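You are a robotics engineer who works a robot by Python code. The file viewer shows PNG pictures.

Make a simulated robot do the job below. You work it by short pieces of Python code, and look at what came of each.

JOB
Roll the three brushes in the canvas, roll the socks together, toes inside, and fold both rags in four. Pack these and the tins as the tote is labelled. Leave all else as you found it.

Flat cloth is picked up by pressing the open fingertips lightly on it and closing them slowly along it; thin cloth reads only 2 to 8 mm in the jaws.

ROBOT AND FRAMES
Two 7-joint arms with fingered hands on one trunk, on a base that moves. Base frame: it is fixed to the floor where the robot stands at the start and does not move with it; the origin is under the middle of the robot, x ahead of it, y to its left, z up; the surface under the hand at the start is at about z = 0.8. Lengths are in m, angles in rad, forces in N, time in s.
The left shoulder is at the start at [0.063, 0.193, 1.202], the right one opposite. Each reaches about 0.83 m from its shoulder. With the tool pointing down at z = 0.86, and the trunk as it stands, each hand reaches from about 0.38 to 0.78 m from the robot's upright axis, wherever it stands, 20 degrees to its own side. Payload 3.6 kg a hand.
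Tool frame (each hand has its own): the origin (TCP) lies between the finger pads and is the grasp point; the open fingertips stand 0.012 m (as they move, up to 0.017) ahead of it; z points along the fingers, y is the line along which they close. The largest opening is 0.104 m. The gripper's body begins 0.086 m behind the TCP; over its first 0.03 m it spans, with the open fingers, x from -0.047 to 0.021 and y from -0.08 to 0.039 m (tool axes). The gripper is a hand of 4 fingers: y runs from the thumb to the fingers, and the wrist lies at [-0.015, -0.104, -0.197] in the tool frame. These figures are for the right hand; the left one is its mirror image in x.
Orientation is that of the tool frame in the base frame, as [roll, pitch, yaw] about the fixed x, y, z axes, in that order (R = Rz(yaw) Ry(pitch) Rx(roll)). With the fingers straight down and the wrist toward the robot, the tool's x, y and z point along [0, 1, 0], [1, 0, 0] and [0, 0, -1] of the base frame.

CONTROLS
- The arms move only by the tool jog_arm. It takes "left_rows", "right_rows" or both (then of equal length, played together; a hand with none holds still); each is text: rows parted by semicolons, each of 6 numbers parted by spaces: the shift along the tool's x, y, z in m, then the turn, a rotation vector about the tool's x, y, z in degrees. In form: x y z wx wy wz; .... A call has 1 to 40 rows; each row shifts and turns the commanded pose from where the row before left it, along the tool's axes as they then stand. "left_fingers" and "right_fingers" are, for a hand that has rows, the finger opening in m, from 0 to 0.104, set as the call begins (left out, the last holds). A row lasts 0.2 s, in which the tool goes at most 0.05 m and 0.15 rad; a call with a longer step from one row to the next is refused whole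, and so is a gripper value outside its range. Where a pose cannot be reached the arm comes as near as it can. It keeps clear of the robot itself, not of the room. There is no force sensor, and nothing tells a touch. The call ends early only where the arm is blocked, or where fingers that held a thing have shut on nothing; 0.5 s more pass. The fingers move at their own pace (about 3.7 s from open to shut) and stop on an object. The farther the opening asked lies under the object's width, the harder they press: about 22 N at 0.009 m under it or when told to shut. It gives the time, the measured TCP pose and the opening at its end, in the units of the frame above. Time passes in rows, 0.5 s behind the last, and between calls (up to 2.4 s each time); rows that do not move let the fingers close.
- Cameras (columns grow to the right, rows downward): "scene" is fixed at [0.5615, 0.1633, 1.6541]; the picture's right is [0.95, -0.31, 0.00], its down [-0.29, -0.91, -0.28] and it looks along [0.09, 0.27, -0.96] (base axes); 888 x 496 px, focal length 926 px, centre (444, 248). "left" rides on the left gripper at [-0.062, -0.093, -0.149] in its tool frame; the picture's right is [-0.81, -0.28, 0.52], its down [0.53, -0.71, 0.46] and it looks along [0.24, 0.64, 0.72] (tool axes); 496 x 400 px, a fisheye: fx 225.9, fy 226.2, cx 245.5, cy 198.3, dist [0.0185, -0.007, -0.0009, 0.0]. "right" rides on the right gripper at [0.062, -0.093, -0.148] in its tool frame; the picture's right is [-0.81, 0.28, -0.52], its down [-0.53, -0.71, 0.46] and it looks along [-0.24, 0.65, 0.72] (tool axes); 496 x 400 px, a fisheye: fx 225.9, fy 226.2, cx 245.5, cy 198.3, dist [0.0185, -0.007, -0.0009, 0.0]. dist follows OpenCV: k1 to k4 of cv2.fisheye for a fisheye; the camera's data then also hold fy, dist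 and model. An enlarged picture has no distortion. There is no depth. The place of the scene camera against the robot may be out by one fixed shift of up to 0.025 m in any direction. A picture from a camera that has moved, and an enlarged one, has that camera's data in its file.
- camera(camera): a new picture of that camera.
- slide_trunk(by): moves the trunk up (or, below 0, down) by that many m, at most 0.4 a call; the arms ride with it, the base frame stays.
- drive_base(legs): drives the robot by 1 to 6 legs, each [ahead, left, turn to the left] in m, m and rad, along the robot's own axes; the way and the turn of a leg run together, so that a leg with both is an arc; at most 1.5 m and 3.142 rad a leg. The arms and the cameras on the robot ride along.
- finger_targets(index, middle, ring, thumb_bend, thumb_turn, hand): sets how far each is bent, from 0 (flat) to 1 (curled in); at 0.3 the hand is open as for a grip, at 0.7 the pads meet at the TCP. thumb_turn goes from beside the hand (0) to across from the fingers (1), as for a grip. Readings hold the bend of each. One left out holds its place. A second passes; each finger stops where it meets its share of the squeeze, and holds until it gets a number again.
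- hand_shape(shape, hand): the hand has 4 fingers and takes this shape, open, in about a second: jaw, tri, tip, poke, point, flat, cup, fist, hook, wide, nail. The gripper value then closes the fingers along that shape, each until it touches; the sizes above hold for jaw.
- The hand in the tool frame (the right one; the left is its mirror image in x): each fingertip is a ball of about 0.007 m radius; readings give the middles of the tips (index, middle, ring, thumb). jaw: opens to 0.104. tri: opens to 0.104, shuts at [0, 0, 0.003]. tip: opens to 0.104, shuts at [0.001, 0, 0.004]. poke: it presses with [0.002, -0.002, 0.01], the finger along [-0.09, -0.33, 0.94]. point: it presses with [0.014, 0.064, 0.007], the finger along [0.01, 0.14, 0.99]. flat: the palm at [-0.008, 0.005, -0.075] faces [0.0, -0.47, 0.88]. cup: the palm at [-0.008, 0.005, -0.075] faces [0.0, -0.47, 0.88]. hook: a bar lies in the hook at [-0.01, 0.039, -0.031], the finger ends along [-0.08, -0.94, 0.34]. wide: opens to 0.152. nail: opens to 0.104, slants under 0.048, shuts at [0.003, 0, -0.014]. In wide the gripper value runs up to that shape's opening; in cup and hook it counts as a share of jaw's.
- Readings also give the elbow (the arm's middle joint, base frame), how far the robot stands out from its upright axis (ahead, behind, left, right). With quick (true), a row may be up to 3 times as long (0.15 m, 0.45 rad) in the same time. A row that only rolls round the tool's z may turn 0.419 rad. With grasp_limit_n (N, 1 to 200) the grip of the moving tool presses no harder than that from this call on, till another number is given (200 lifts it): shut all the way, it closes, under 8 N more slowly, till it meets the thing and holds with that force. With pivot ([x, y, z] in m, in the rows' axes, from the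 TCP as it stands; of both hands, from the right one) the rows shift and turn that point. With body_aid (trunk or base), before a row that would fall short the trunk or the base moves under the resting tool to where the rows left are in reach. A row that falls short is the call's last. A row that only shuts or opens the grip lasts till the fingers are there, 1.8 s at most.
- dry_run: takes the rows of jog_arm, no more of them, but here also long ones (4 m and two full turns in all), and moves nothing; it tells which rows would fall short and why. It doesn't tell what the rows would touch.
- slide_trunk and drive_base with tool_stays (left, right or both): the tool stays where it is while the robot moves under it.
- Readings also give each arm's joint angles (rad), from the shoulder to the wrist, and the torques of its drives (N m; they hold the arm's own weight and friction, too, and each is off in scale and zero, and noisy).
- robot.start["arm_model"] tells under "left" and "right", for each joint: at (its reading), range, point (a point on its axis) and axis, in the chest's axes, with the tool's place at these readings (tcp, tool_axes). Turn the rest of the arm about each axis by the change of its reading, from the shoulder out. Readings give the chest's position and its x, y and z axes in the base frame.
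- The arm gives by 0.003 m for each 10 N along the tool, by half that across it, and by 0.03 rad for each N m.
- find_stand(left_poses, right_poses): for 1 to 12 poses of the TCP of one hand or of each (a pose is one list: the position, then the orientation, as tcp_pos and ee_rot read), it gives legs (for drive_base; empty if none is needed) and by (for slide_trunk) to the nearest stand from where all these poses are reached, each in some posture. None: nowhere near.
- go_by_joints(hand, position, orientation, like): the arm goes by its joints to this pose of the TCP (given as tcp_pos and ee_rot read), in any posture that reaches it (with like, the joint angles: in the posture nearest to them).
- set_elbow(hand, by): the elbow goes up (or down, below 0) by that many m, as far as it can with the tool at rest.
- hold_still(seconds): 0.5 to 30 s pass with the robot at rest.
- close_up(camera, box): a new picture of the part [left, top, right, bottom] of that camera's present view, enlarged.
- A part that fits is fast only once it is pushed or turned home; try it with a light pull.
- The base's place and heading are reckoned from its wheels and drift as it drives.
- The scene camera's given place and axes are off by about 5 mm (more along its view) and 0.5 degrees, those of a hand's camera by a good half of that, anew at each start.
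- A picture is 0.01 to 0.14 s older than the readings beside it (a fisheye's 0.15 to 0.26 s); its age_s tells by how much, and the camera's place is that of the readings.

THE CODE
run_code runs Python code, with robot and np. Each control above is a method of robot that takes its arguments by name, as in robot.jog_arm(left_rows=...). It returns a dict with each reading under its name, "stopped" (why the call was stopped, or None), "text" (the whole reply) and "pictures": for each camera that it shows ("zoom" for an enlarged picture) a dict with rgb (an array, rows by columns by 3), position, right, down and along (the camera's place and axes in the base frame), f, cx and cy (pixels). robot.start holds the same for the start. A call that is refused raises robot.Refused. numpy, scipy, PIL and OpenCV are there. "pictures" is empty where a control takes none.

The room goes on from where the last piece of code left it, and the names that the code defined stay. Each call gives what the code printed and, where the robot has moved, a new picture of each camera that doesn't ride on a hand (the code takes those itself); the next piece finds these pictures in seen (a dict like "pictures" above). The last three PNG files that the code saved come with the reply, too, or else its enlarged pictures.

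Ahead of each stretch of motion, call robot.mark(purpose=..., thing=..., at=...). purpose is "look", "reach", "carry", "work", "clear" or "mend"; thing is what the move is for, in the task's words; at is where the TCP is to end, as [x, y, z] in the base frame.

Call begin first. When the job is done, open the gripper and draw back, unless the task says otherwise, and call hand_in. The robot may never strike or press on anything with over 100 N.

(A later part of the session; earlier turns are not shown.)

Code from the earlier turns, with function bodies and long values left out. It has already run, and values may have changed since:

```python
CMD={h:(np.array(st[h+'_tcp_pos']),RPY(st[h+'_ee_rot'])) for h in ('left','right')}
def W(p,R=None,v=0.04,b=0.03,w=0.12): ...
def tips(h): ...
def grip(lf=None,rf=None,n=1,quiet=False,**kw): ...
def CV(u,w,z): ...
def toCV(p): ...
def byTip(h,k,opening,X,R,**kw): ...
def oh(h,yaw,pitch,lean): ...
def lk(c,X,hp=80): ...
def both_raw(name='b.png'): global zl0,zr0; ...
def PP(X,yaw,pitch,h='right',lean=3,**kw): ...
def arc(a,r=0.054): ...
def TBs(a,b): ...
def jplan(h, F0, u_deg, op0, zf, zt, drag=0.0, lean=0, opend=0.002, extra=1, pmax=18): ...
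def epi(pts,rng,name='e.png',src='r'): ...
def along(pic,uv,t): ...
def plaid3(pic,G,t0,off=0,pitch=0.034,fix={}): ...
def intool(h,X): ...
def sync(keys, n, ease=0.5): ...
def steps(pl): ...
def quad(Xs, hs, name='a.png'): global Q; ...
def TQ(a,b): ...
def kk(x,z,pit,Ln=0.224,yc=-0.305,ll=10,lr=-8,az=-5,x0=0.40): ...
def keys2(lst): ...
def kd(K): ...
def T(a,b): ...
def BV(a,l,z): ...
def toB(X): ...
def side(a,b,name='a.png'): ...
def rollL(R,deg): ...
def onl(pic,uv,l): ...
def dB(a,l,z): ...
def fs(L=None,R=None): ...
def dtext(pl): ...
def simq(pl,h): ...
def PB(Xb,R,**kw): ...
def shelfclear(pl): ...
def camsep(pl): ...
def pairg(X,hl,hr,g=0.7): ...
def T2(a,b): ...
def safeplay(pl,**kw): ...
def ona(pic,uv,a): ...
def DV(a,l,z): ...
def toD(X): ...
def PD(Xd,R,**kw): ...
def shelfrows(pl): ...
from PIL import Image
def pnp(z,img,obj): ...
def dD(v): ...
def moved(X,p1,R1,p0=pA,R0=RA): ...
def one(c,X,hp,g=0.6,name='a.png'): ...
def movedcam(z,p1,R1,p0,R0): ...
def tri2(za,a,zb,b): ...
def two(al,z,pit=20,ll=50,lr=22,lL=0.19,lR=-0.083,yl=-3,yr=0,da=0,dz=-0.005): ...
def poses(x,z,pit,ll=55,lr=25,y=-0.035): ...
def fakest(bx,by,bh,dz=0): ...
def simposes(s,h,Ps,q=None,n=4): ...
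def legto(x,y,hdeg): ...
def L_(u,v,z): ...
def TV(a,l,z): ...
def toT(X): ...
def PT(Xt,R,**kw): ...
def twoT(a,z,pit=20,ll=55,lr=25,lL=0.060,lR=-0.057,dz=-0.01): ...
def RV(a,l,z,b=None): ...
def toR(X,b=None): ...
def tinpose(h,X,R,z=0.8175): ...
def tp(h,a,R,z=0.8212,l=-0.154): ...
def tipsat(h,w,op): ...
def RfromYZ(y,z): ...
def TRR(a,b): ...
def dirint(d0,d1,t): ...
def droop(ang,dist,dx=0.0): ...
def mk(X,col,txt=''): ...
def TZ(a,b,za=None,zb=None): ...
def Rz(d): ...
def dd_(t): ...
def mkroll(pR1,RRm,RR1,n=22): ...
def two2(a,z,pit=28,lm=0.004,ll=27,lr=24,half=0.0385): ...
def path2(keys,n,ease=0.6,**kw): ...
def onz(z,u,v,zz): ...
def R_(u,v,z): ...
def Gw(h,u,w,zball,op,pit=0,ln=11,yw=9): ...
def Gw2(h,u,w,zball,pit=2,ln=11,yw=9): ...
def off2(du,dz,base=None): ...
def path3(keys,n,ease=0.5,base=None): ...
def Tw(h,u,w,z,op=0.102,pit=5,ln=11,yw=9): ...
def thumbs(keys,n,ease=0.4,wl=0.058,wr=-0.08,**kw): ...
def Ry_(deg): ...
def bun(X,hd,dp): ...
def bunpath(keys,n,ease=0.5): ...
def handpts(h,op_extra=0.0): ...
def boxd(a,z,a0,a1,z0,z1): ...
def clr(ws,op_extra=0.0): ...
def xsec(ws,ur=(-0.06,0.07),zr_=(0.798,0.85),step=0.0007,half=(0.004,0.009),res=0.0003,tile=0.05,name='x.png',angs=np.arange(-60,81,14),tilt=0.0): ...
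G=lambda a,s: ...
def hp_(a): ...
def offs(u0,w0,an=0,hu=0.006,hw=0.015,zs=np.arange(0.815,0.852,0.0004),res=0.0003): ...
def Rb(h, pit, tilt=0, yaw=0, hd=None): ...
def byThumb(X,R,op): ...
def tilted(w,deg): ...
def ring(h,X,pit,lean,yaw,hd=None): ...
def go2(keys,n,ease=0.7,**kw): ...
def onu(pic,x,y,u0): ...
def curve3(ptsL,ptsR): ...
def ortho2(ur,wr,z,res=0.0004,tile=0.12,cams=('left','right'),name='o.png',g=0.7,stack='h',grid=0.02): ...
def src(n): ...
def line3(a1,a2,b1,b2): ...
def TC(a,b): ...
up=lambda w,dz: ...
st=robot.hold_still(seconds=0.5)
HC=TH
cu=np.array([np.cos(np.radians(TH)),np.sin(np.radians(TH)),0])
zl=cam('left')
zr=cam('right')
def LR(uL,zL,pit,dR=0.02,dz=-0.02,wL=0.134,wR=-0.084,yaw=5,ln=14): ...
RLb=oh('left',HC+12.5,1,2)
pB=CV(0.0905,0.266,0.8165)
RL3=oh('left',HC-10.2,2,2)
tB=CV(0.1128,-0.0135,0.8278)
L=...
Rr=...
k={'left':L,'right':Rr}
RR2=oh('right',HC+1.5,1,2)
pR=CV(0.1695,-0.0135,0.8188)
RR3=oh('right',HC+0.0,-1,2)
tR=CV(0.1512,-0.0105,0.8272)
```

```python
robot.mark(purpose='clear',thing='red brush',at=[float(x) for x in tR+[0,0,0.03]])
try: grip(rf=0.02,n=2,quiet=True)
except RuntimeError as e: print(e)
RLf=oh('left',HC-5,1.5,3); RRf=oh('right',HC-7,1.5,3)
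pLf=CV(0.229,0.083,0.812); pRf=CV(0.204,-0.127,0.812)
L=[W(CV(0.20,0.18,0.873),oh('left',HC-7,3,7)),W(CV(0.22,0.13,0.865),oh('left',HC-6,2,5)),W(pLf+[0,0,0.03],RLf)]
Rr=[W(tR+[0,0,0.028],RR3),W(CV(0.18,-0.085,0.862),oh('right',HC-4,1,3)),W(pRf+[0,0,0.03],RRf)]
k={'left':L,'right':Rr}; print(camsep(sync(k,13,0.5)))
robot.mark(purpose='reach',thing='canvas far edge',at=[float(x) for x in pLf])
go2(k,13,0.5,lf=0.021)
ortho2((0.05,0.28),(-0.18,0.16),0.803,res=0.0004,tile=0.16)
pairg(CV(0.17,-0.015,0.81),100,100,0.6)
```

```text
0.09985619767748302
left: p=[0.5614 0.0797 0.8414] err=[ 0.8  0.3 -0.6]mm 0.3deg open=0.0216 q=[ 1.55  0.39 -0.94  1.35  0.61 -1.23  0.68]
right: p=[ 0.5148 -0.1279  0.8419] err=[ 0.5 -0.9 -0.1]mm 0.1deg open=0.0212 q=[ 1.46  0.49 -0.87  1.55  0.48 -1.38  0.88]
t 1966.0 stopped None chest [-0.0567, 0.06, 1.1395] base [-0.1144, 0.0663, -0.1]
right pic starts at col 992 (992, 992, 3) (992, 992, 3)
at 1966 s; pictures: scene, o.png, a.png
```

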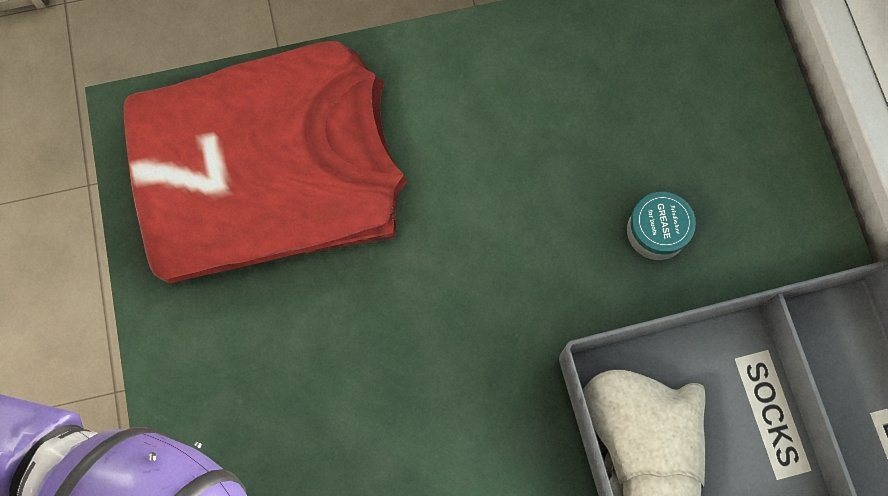

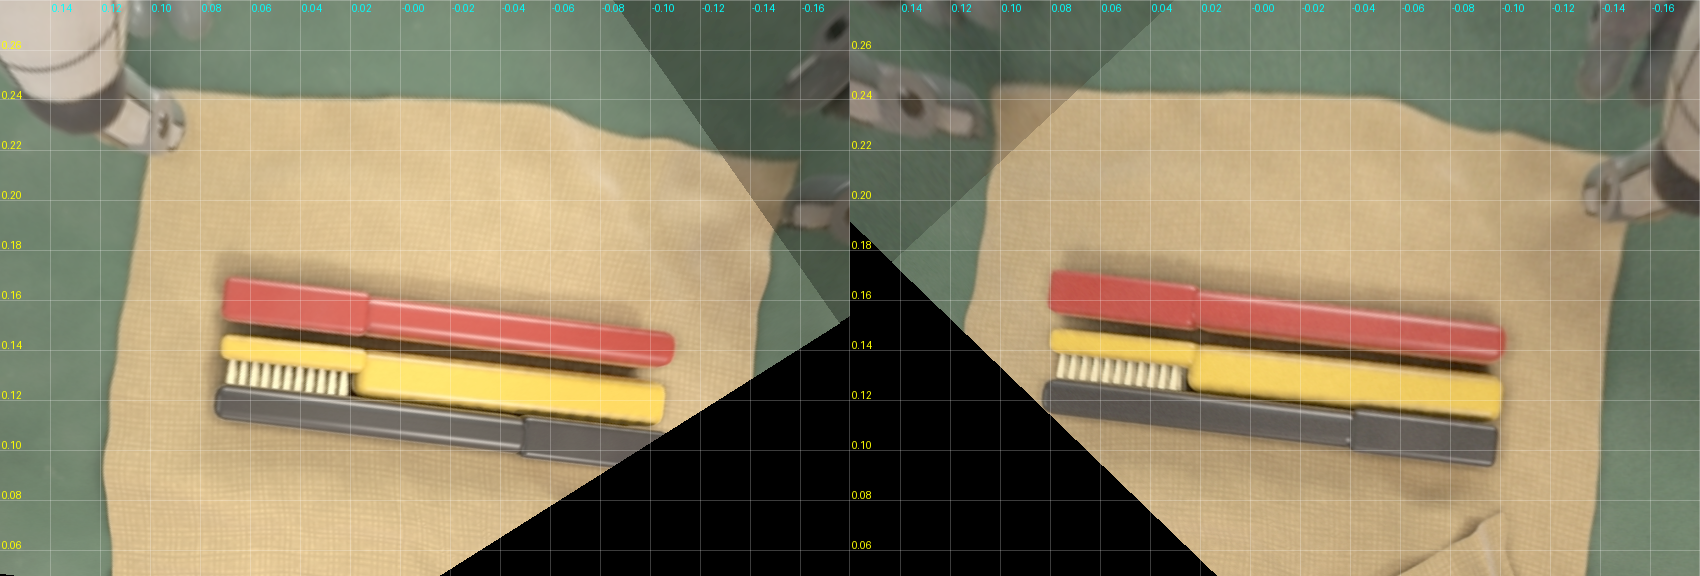

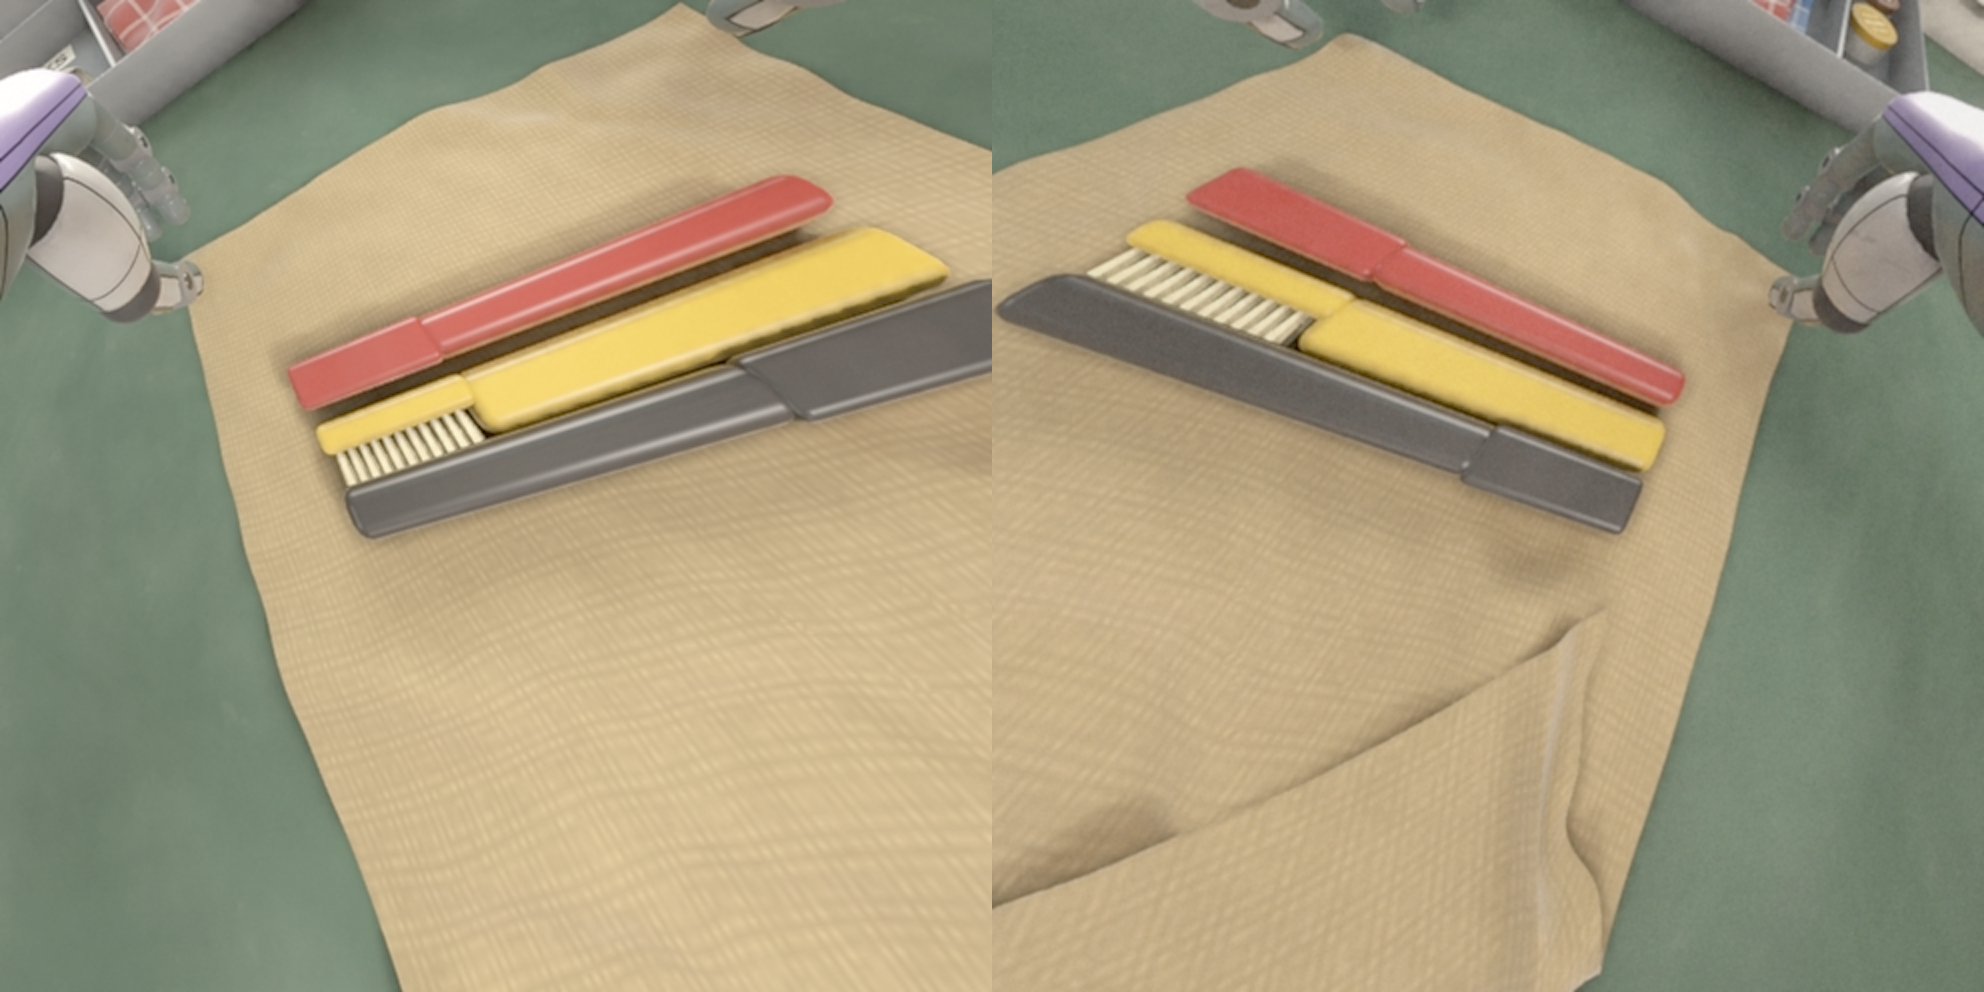

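```python
RLf=oh('left',HC-5,0.5,2); RRf=oh('right',HC-7,0.5,2); op=0.0215
wl=byTip('left','thumb',op,CV(0.2095,0.090,0.8080),RLf); wr=byTip('right','thumb',op,CV(0.184,-0.131,0.8074),RRf)
print(np.round([toCV(t) for t in tipsat('left',wl,op)],4)); print(np.round([toCV(t) for t in tipsat('right',wr,op)],4))
robot.mark(purpose='reach',thing='canvas far edge',at=[float(x) for x in wl['p']])
go2({'left':[up(wl,0.008),wl],'right':[up(wr,0.008),wr]},8,0.6)
print(np.round([toCV(t) for t in tips('left')],4)); print(np.round([toCV(t) for t in tips('right')],4))
def own(XL,XR,hp=45,g=0.65,name='a.png'):
    global zl,zr
    zl=lk('left',XL,hp); zr=lk('right',XR,hp)
    im=np.hstack([np.array(Image.fromarray((255*(z['rgb']/255.)**g).astype(np.uint8)).resize((992,992),Image.LANCZOS)) for z in (zl,zr)])
    Image.fromarray(im).save(name)
own(wl['p'],wr['p'])
```

```text
[[0.2453 0.0808 0.8075]
 [0.2468 0.0977 0.8069]
 [0.2483 0.1148 0.8103]
 [0.2095 0.09   0.808 ]]
[[ 0.221  -0.1295  0.8069]
 [ 0.2189 -0.1463  0.8063]
 [ 0.2168 -0.1633  0.8097]
 [ 0.184  -0.131   0.8074]]
left: p=[0.5606 0.085  0.8128] err=[0.8 0.  1.6]mm 0.2deg open=0.0218 q=[ 1.52  0.38 -0.96  1.31  0.58 -1.19  0.66]
right: p=[ 0.5121 -0.1336  0.8124] err=[ 0.4 -0.5  1.8]mm 0.3deg open=0.0212 q=[ 1.42  0.48 -0.88  1.51  0.46 -1.33  0.87]
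t 1967.7 stopped None chest [-0.0572, 0.06, 1.1396] base [-0.1144, 0.0663, -0.1]
[[0.246  0.0808 0.8089]
 [0.2465 0.0983 0.8089]
 [0.2495 0.1148 0.8113]
 [0.2111 0.0906 0.8101]]
[[ 0.2206 -0.1291  0.8087]
 [ 0.2182 -0.1473  0.8081]
 [ 0.2168 -0.1637  0.8121]
 [ 0.1835 -0.1318  0.8089]]
at 1968 s; pictures: scene, a.png
```

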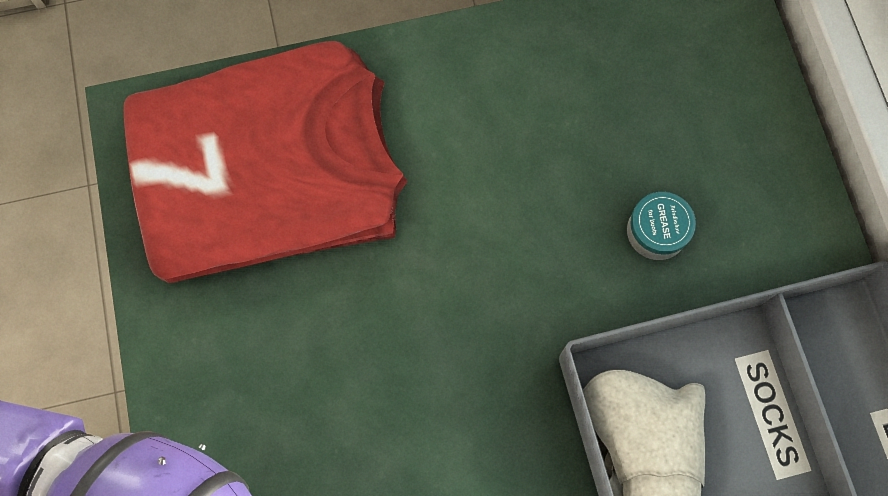

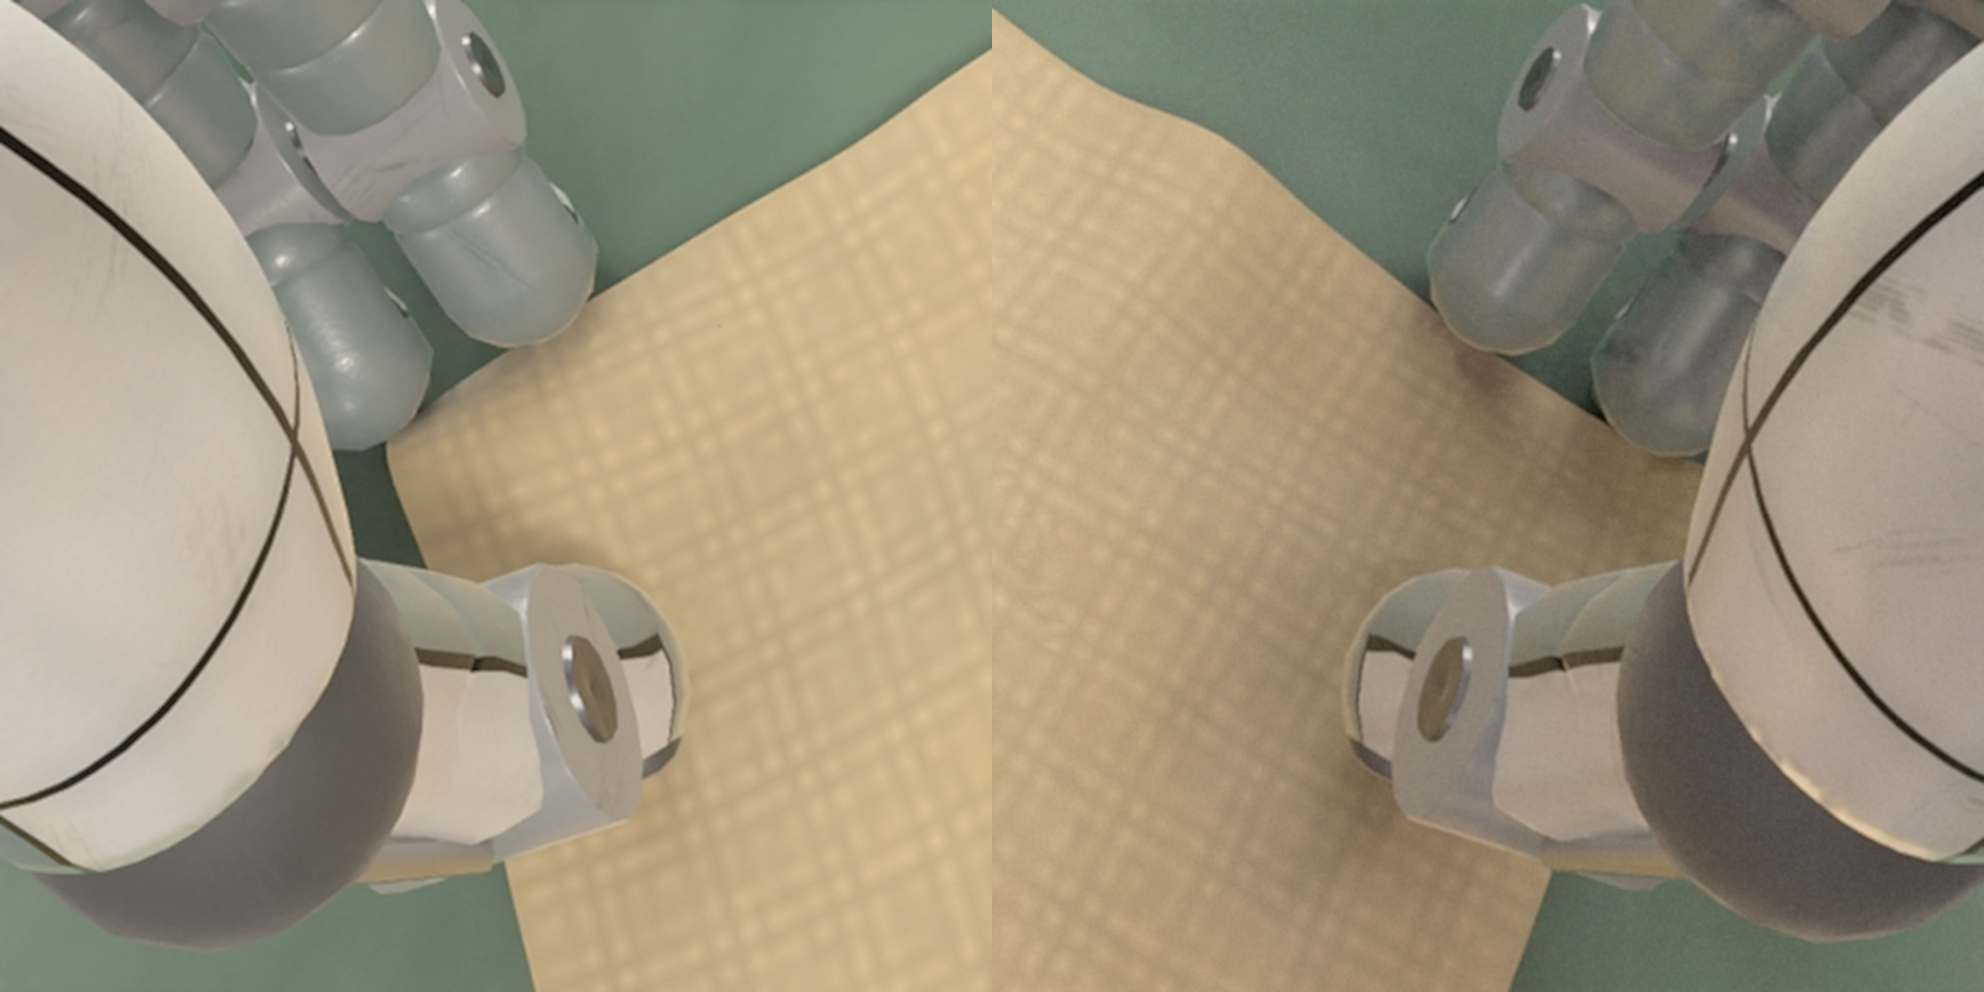

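```python
robot.mark(purpose='work',thing='canvas far edge',at=[float(x) for x in wl['p']+[0,0,0.025]])
wl2=W(wl['p'],oh('left',HC-5,2.0,2)); wr2=W(wr['p'],oh('right',HC-7,1.0,2))
go2({'left':[wl2],'right':[wr2]},2,0.0)
try: grip(lf=0.0,rf=0.0,n=2,grasp_limit_n=15)
except RuntimeError as e: print(e)
print(np.round([toCV(t) for t in tips('left')],4)); print(np.round([toCV(t) for t in tips('right')],4))
go2({'left':[W(wl2['p']+[0,0,0.022]-0.008*cu,wl2['R'])],'right':[W(wr2['p']+[0,0,0.022]-0.008*cu,wr2['R'])]},6)
own(CMD['left'][0],CMD['right'][0],55)
```

```text
left: p=[0.5602 0.0847 0.8136] err=[ 0.4 -0.3  2.4]mm 0.4deg open=0.0202 q=[ 1.51  0.39 -0.96  1.33  0.56 -1.17  0.68]
right: p=[ 0.5118 -0.1332  0.8131] err=[ 0.1 -0.1  2.5]mm 0.3deg open=0.0176 q=[ 1.41  0.49 -0.88  1.51  0.46 -1.33  0.87]
t 1968.6 stopped None chest [-0.0575, 0.0601, 1.1395] base [-0.1144, 0.0663, -0.1]
left: p=[0.5604 0.0837 0.8141] err=[ 0.6 -1.3  2.9]mm 0.2deg open=0.0 q=[ 1.51  0.38 -0.96  1.34  0.55 -1.18  0.69]
right: p=[ 0.5117 -0.1328  0.813 ] err=[-0.   0.3  2.4]mm 0.4deg open=0.0 q=[ 1.41  0.49 -0.88  1.52  0.45 -1.33  0.87]
t 1970.5 stopped None chest [-0.0576, 0.06, 1.1395] base [-0.1144, 0.0663, -0.1]
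[[0.2311 0.0794 0.8102]
 [0.2326 0.0978 0.8098]
 [0.231  0.1151 0.8136]
 [0.2231 0.0872 0.8107]]
[[ 0.2055 -0.1295  0.8092]
 [ 0.2041 -0.1443  0.808 ]
 [ 0.1989 -0.1605  0.8117]
 [ 0.1963 -0.1345  0.8098]]
left: p=[0.5525 0.0857 0.833 ] err=[ 0.7 -0.1 -0.2]mm 0.4deg open=0.0 q=[ 1.52  0.41 -0.95  1.41  0.56 -1.24  0.7 ]
right: p=[ 0.5043 -0.1328  0.8327] err=[ 0.5 -0.5  0.1]mm 0.2deg open=0.0 q=[ 1.44  0.52 -0.88  1.58  0.48 -1.38  0.89]
t 1972.4 stopped None chest [-0.0567, 0.06, 1.14] base [-0.1144, 0.0663, -0.1]
at 1973 s; pictures: scene, a.png
```

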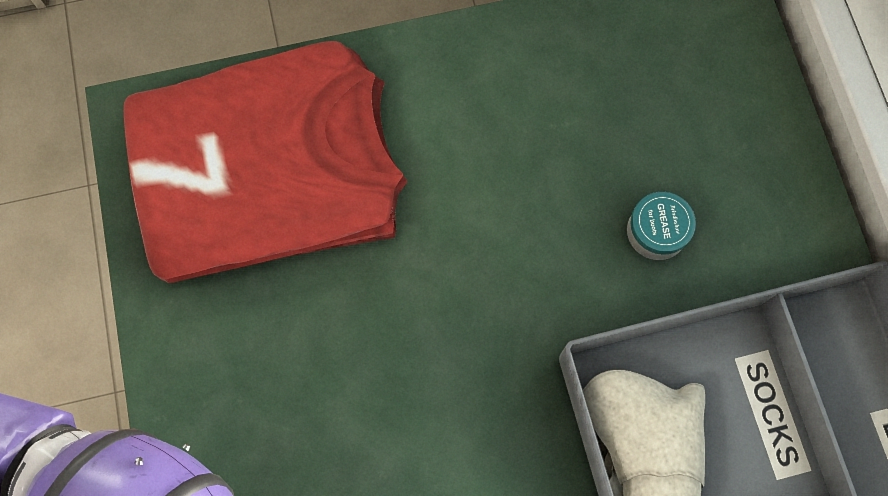

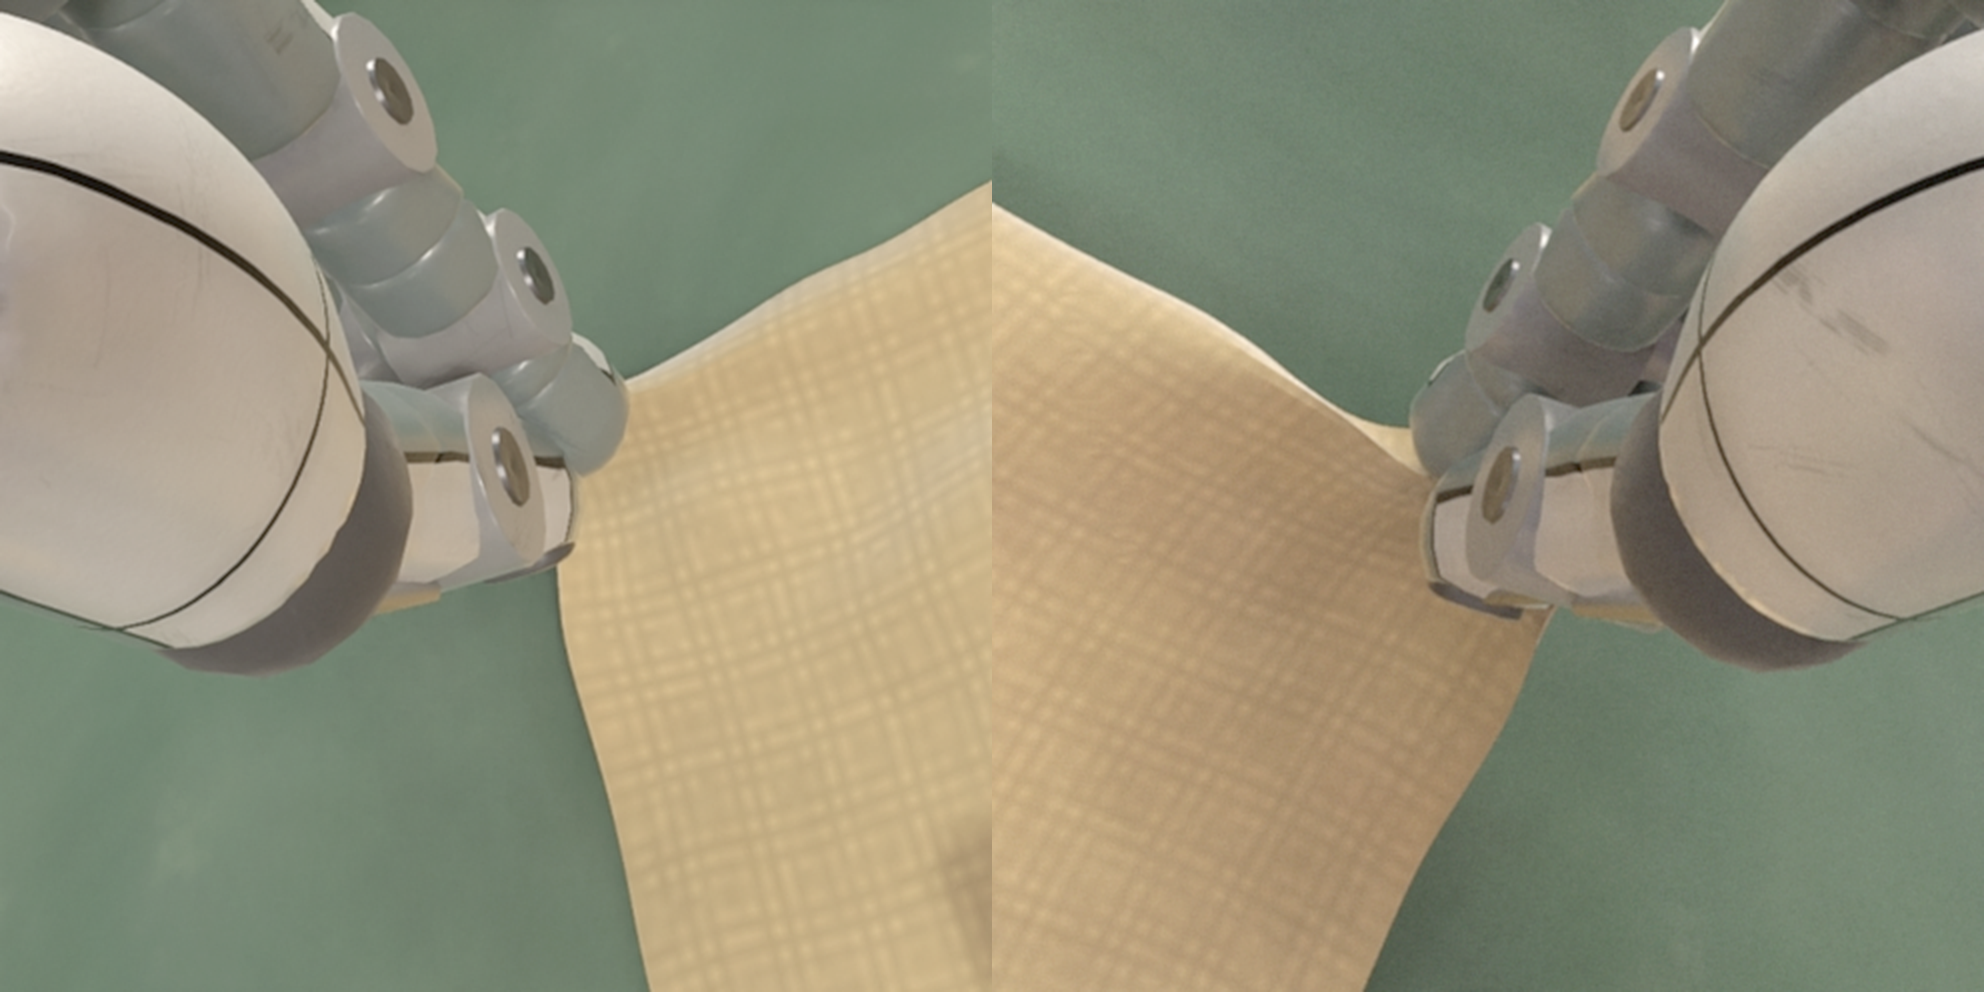

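```python
own(CMD['right'][0]-[0,0,0.01],CMD['left'][0]-[0,0,0.01],32)
ortho2((0.05,0.28),(-0.18,0.16),0.803,res=0.0004,tile=0.16)
```

```text
at 1973 s; pictures: a.png, o.png
```

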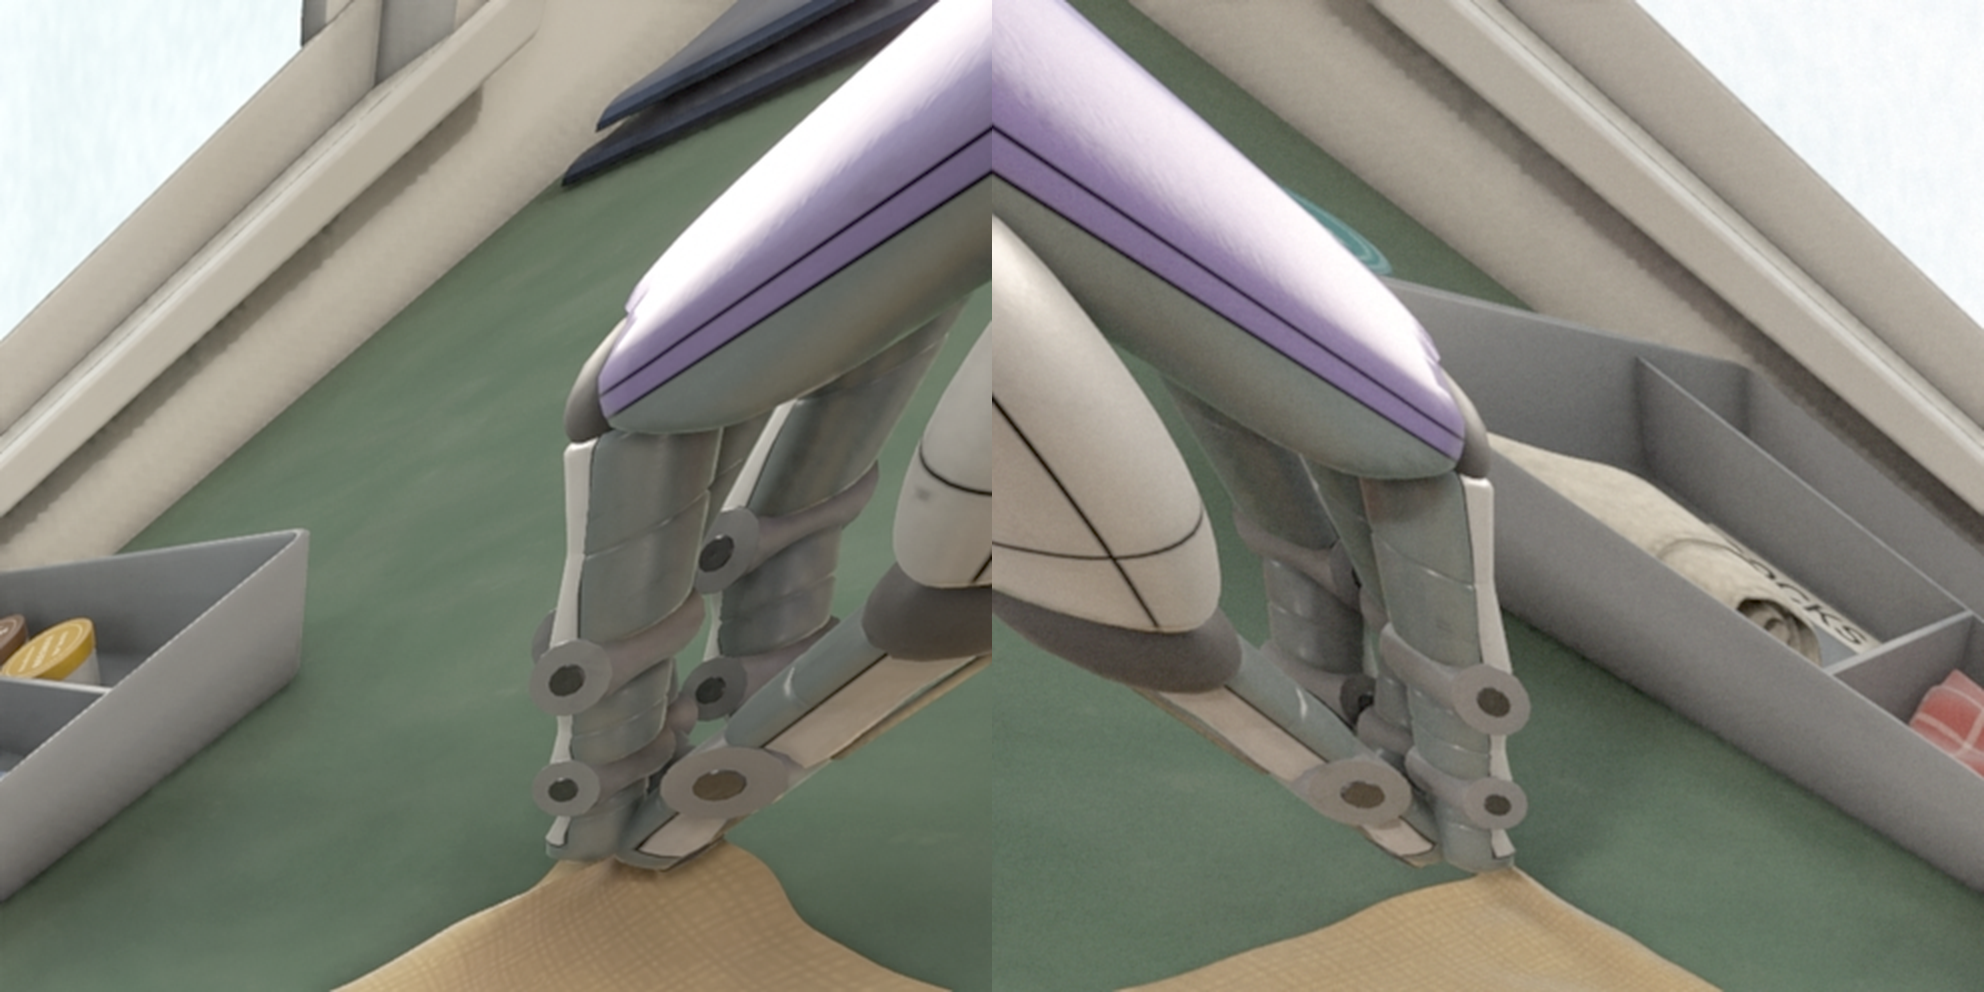

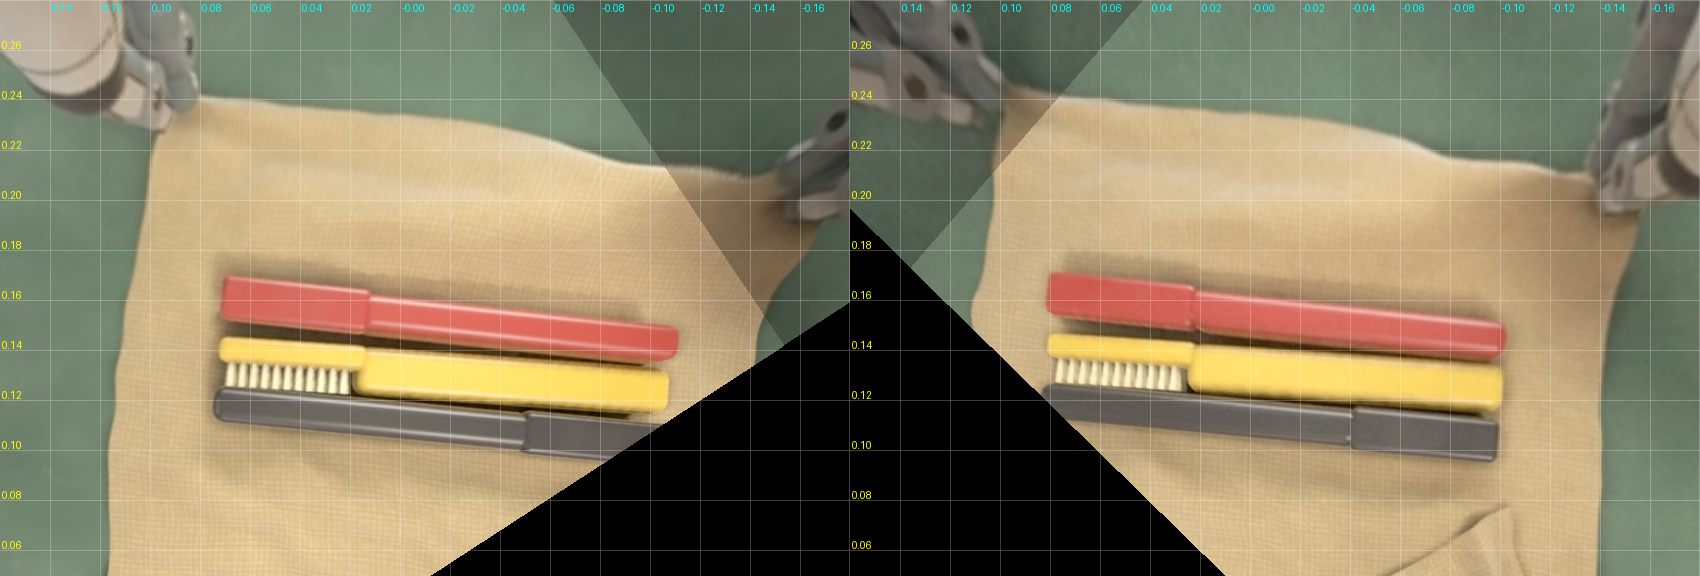

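```python
wr=W(CV(0.158,-0.131,0.860),oh('right',HC-7,8,3))
wl=W(CV(0.232,0.075,0.846),oh('left',HC-7,-4,4))
robot.mark(purpose='work',thing='canvas far edge',at=[float(x) for x in wr['p']])
go2({'left':[W(CV(0.226,0.083,0.841),oh('left',HC-6,-1,3)),wl],'right':[W(CV(0.18,-0.132,0.85),oh('right',HC-7,4,2)),wr]},9,lf=0.028)
pairg(CV(0.21,0.0,0.82),80,70,0.6)
r=xsec([0.09,0.07,0.05,0.03,0.0,-0.04],ur=(0.15,0.265),zr_=(0.798,0.85))
```

```text
left: p=[0.563  0.0709 0.8461] err=[ 0.3 -0.2  0.1]mm 0.3deg open=0.0258 q=[ 1.61  0.32 -0.92  1.23  0.7  -1.28  0.58]
right: p=[ 0.4685 -0.127   0.8603] err=[ 0.4 -0.7  0.3]mm 0.3deg open=0.0 q=[ 1.36  0.61 -0.87  1.87  0.38 -1.45  1.01]
t 1974.7 stopped None chest [-0.0567, 0.0599, 1.14] base [-0.1144, 0.0663, -0.1]
right pic starts at col 992 (992, 992, 3) (992, 992, 3)
at 1975 s; pictures: scene, a.png, x.png
```

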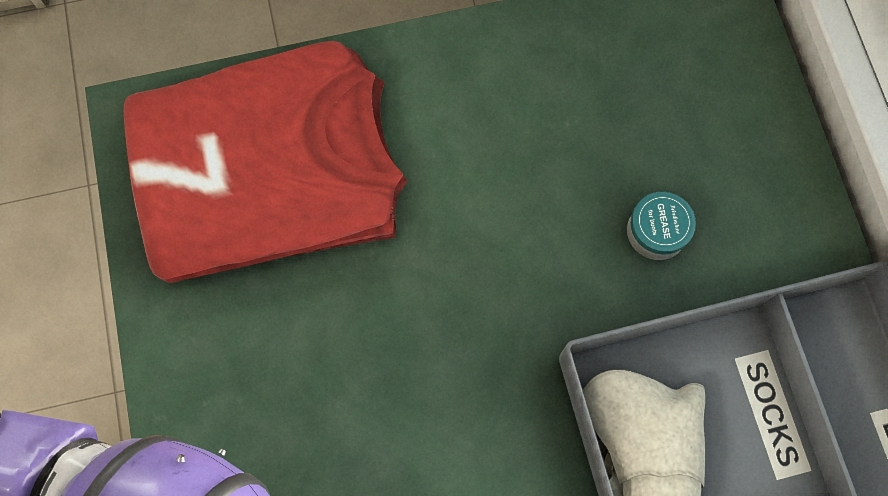

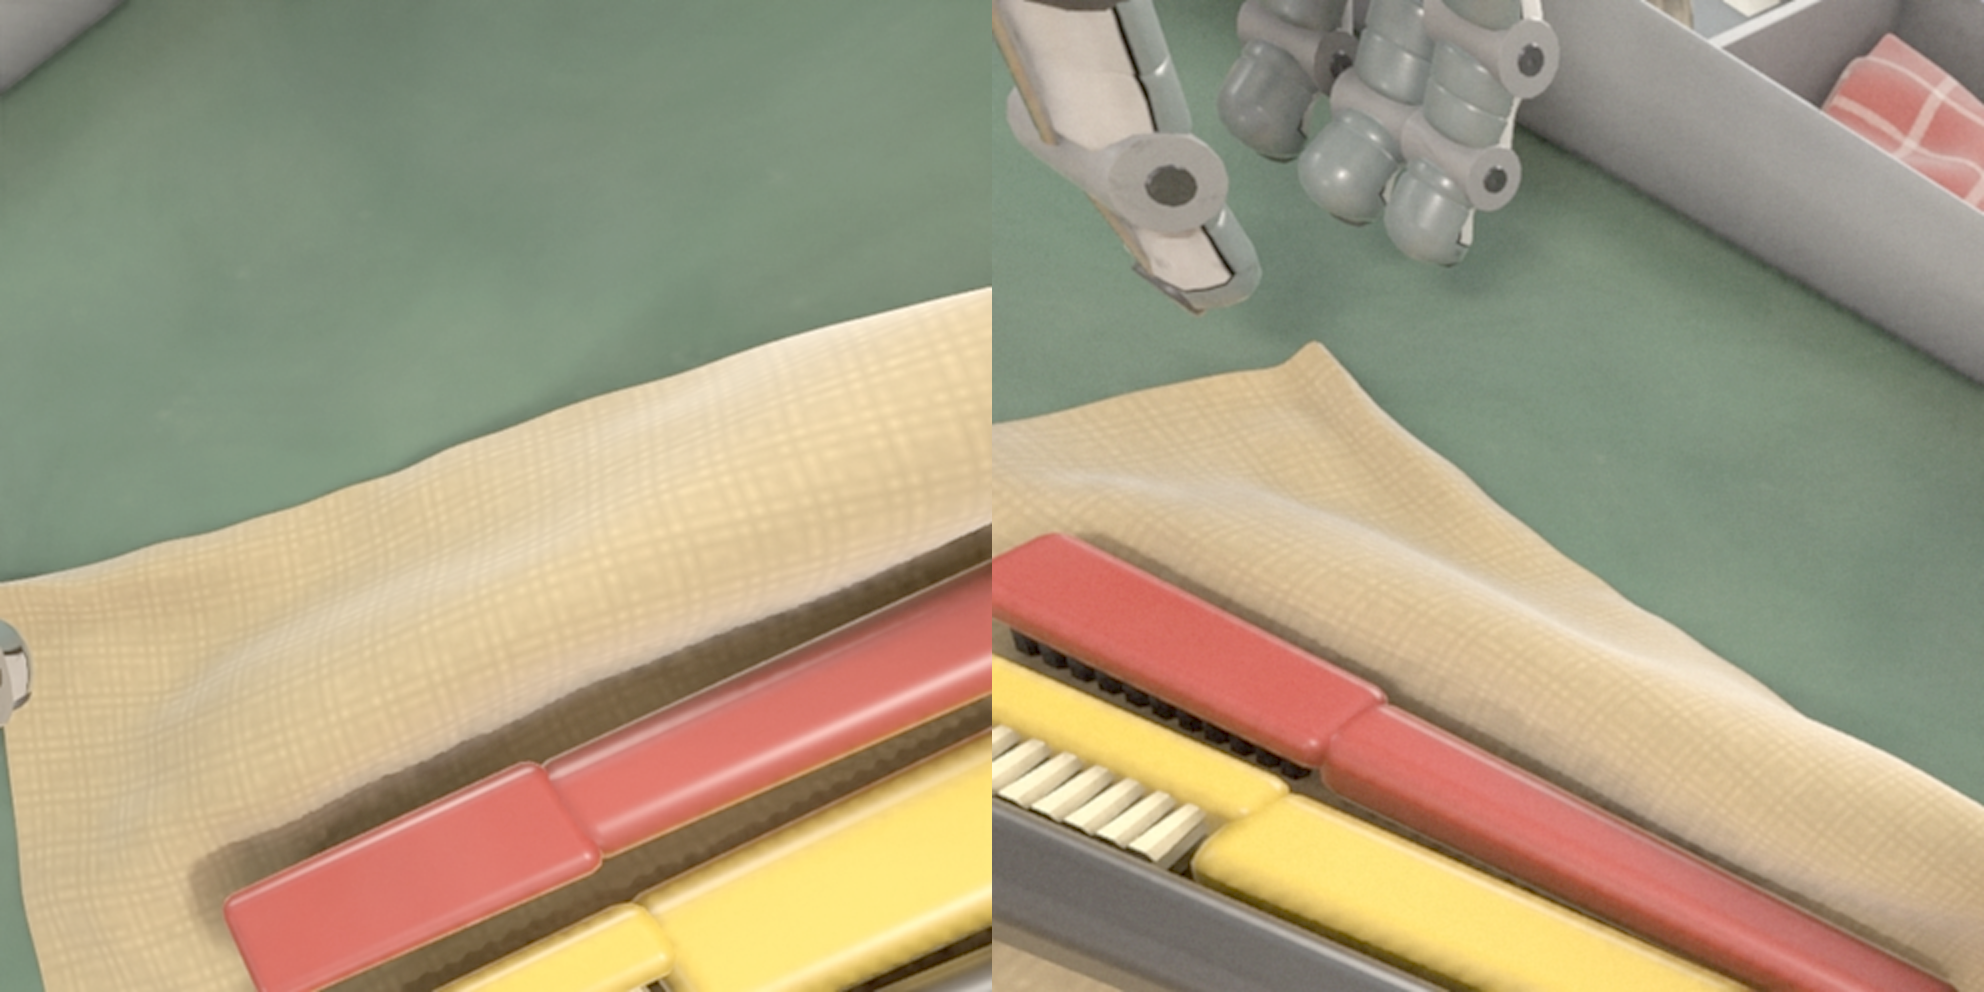

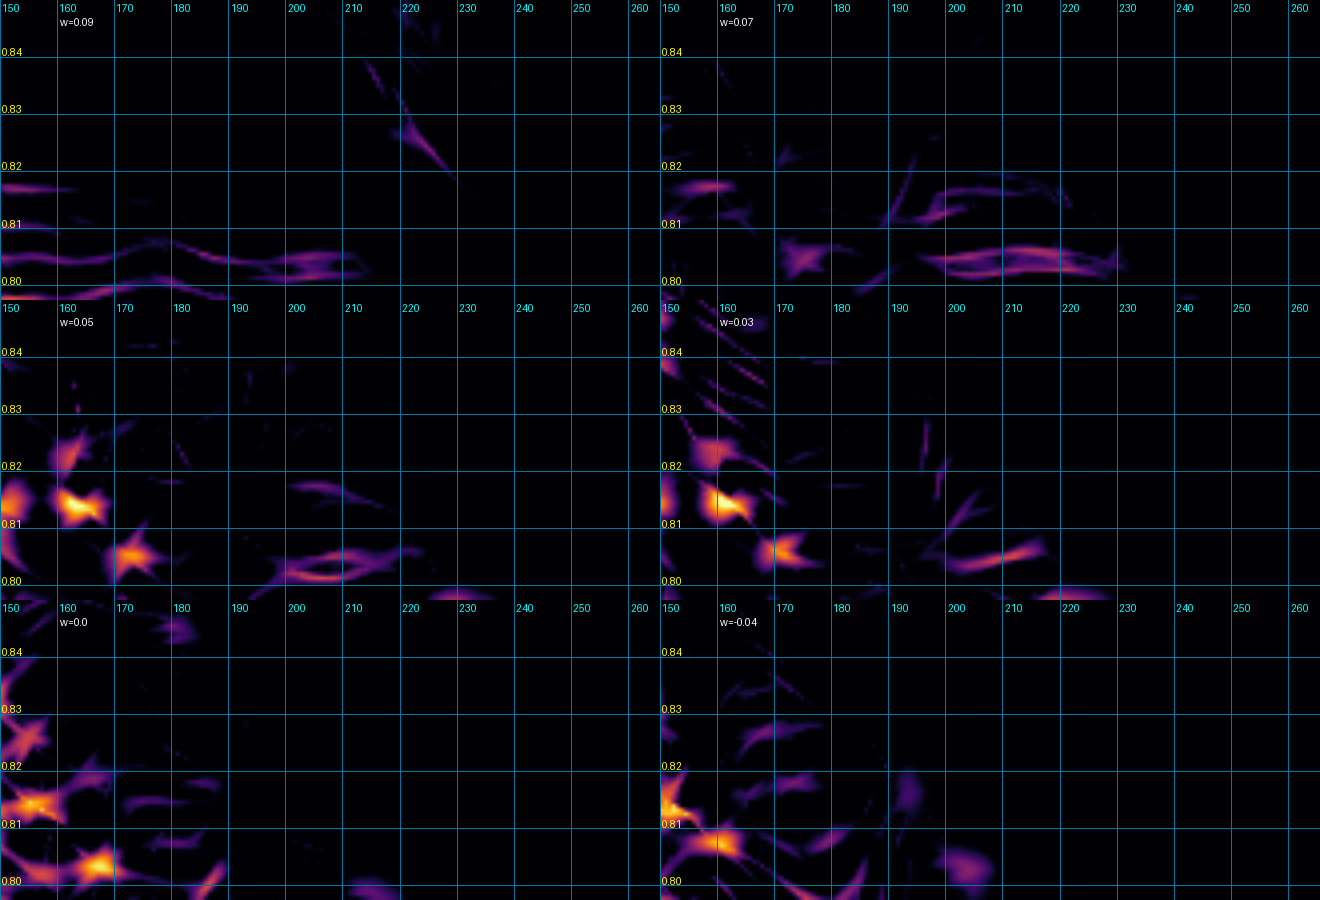

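```python
ortho2((0.08,0.27),(-0.17,0.14),0.803,res=0.00035,tile=0.16,grid=0.01)
pairg(CV(0.228,0.085,0.805),32,24,0.7)
```

```text
right pic starts at col 992 (992, 992, 3) (992, 992, 3)
at 1975 s; pictures: o.png, a.png
```

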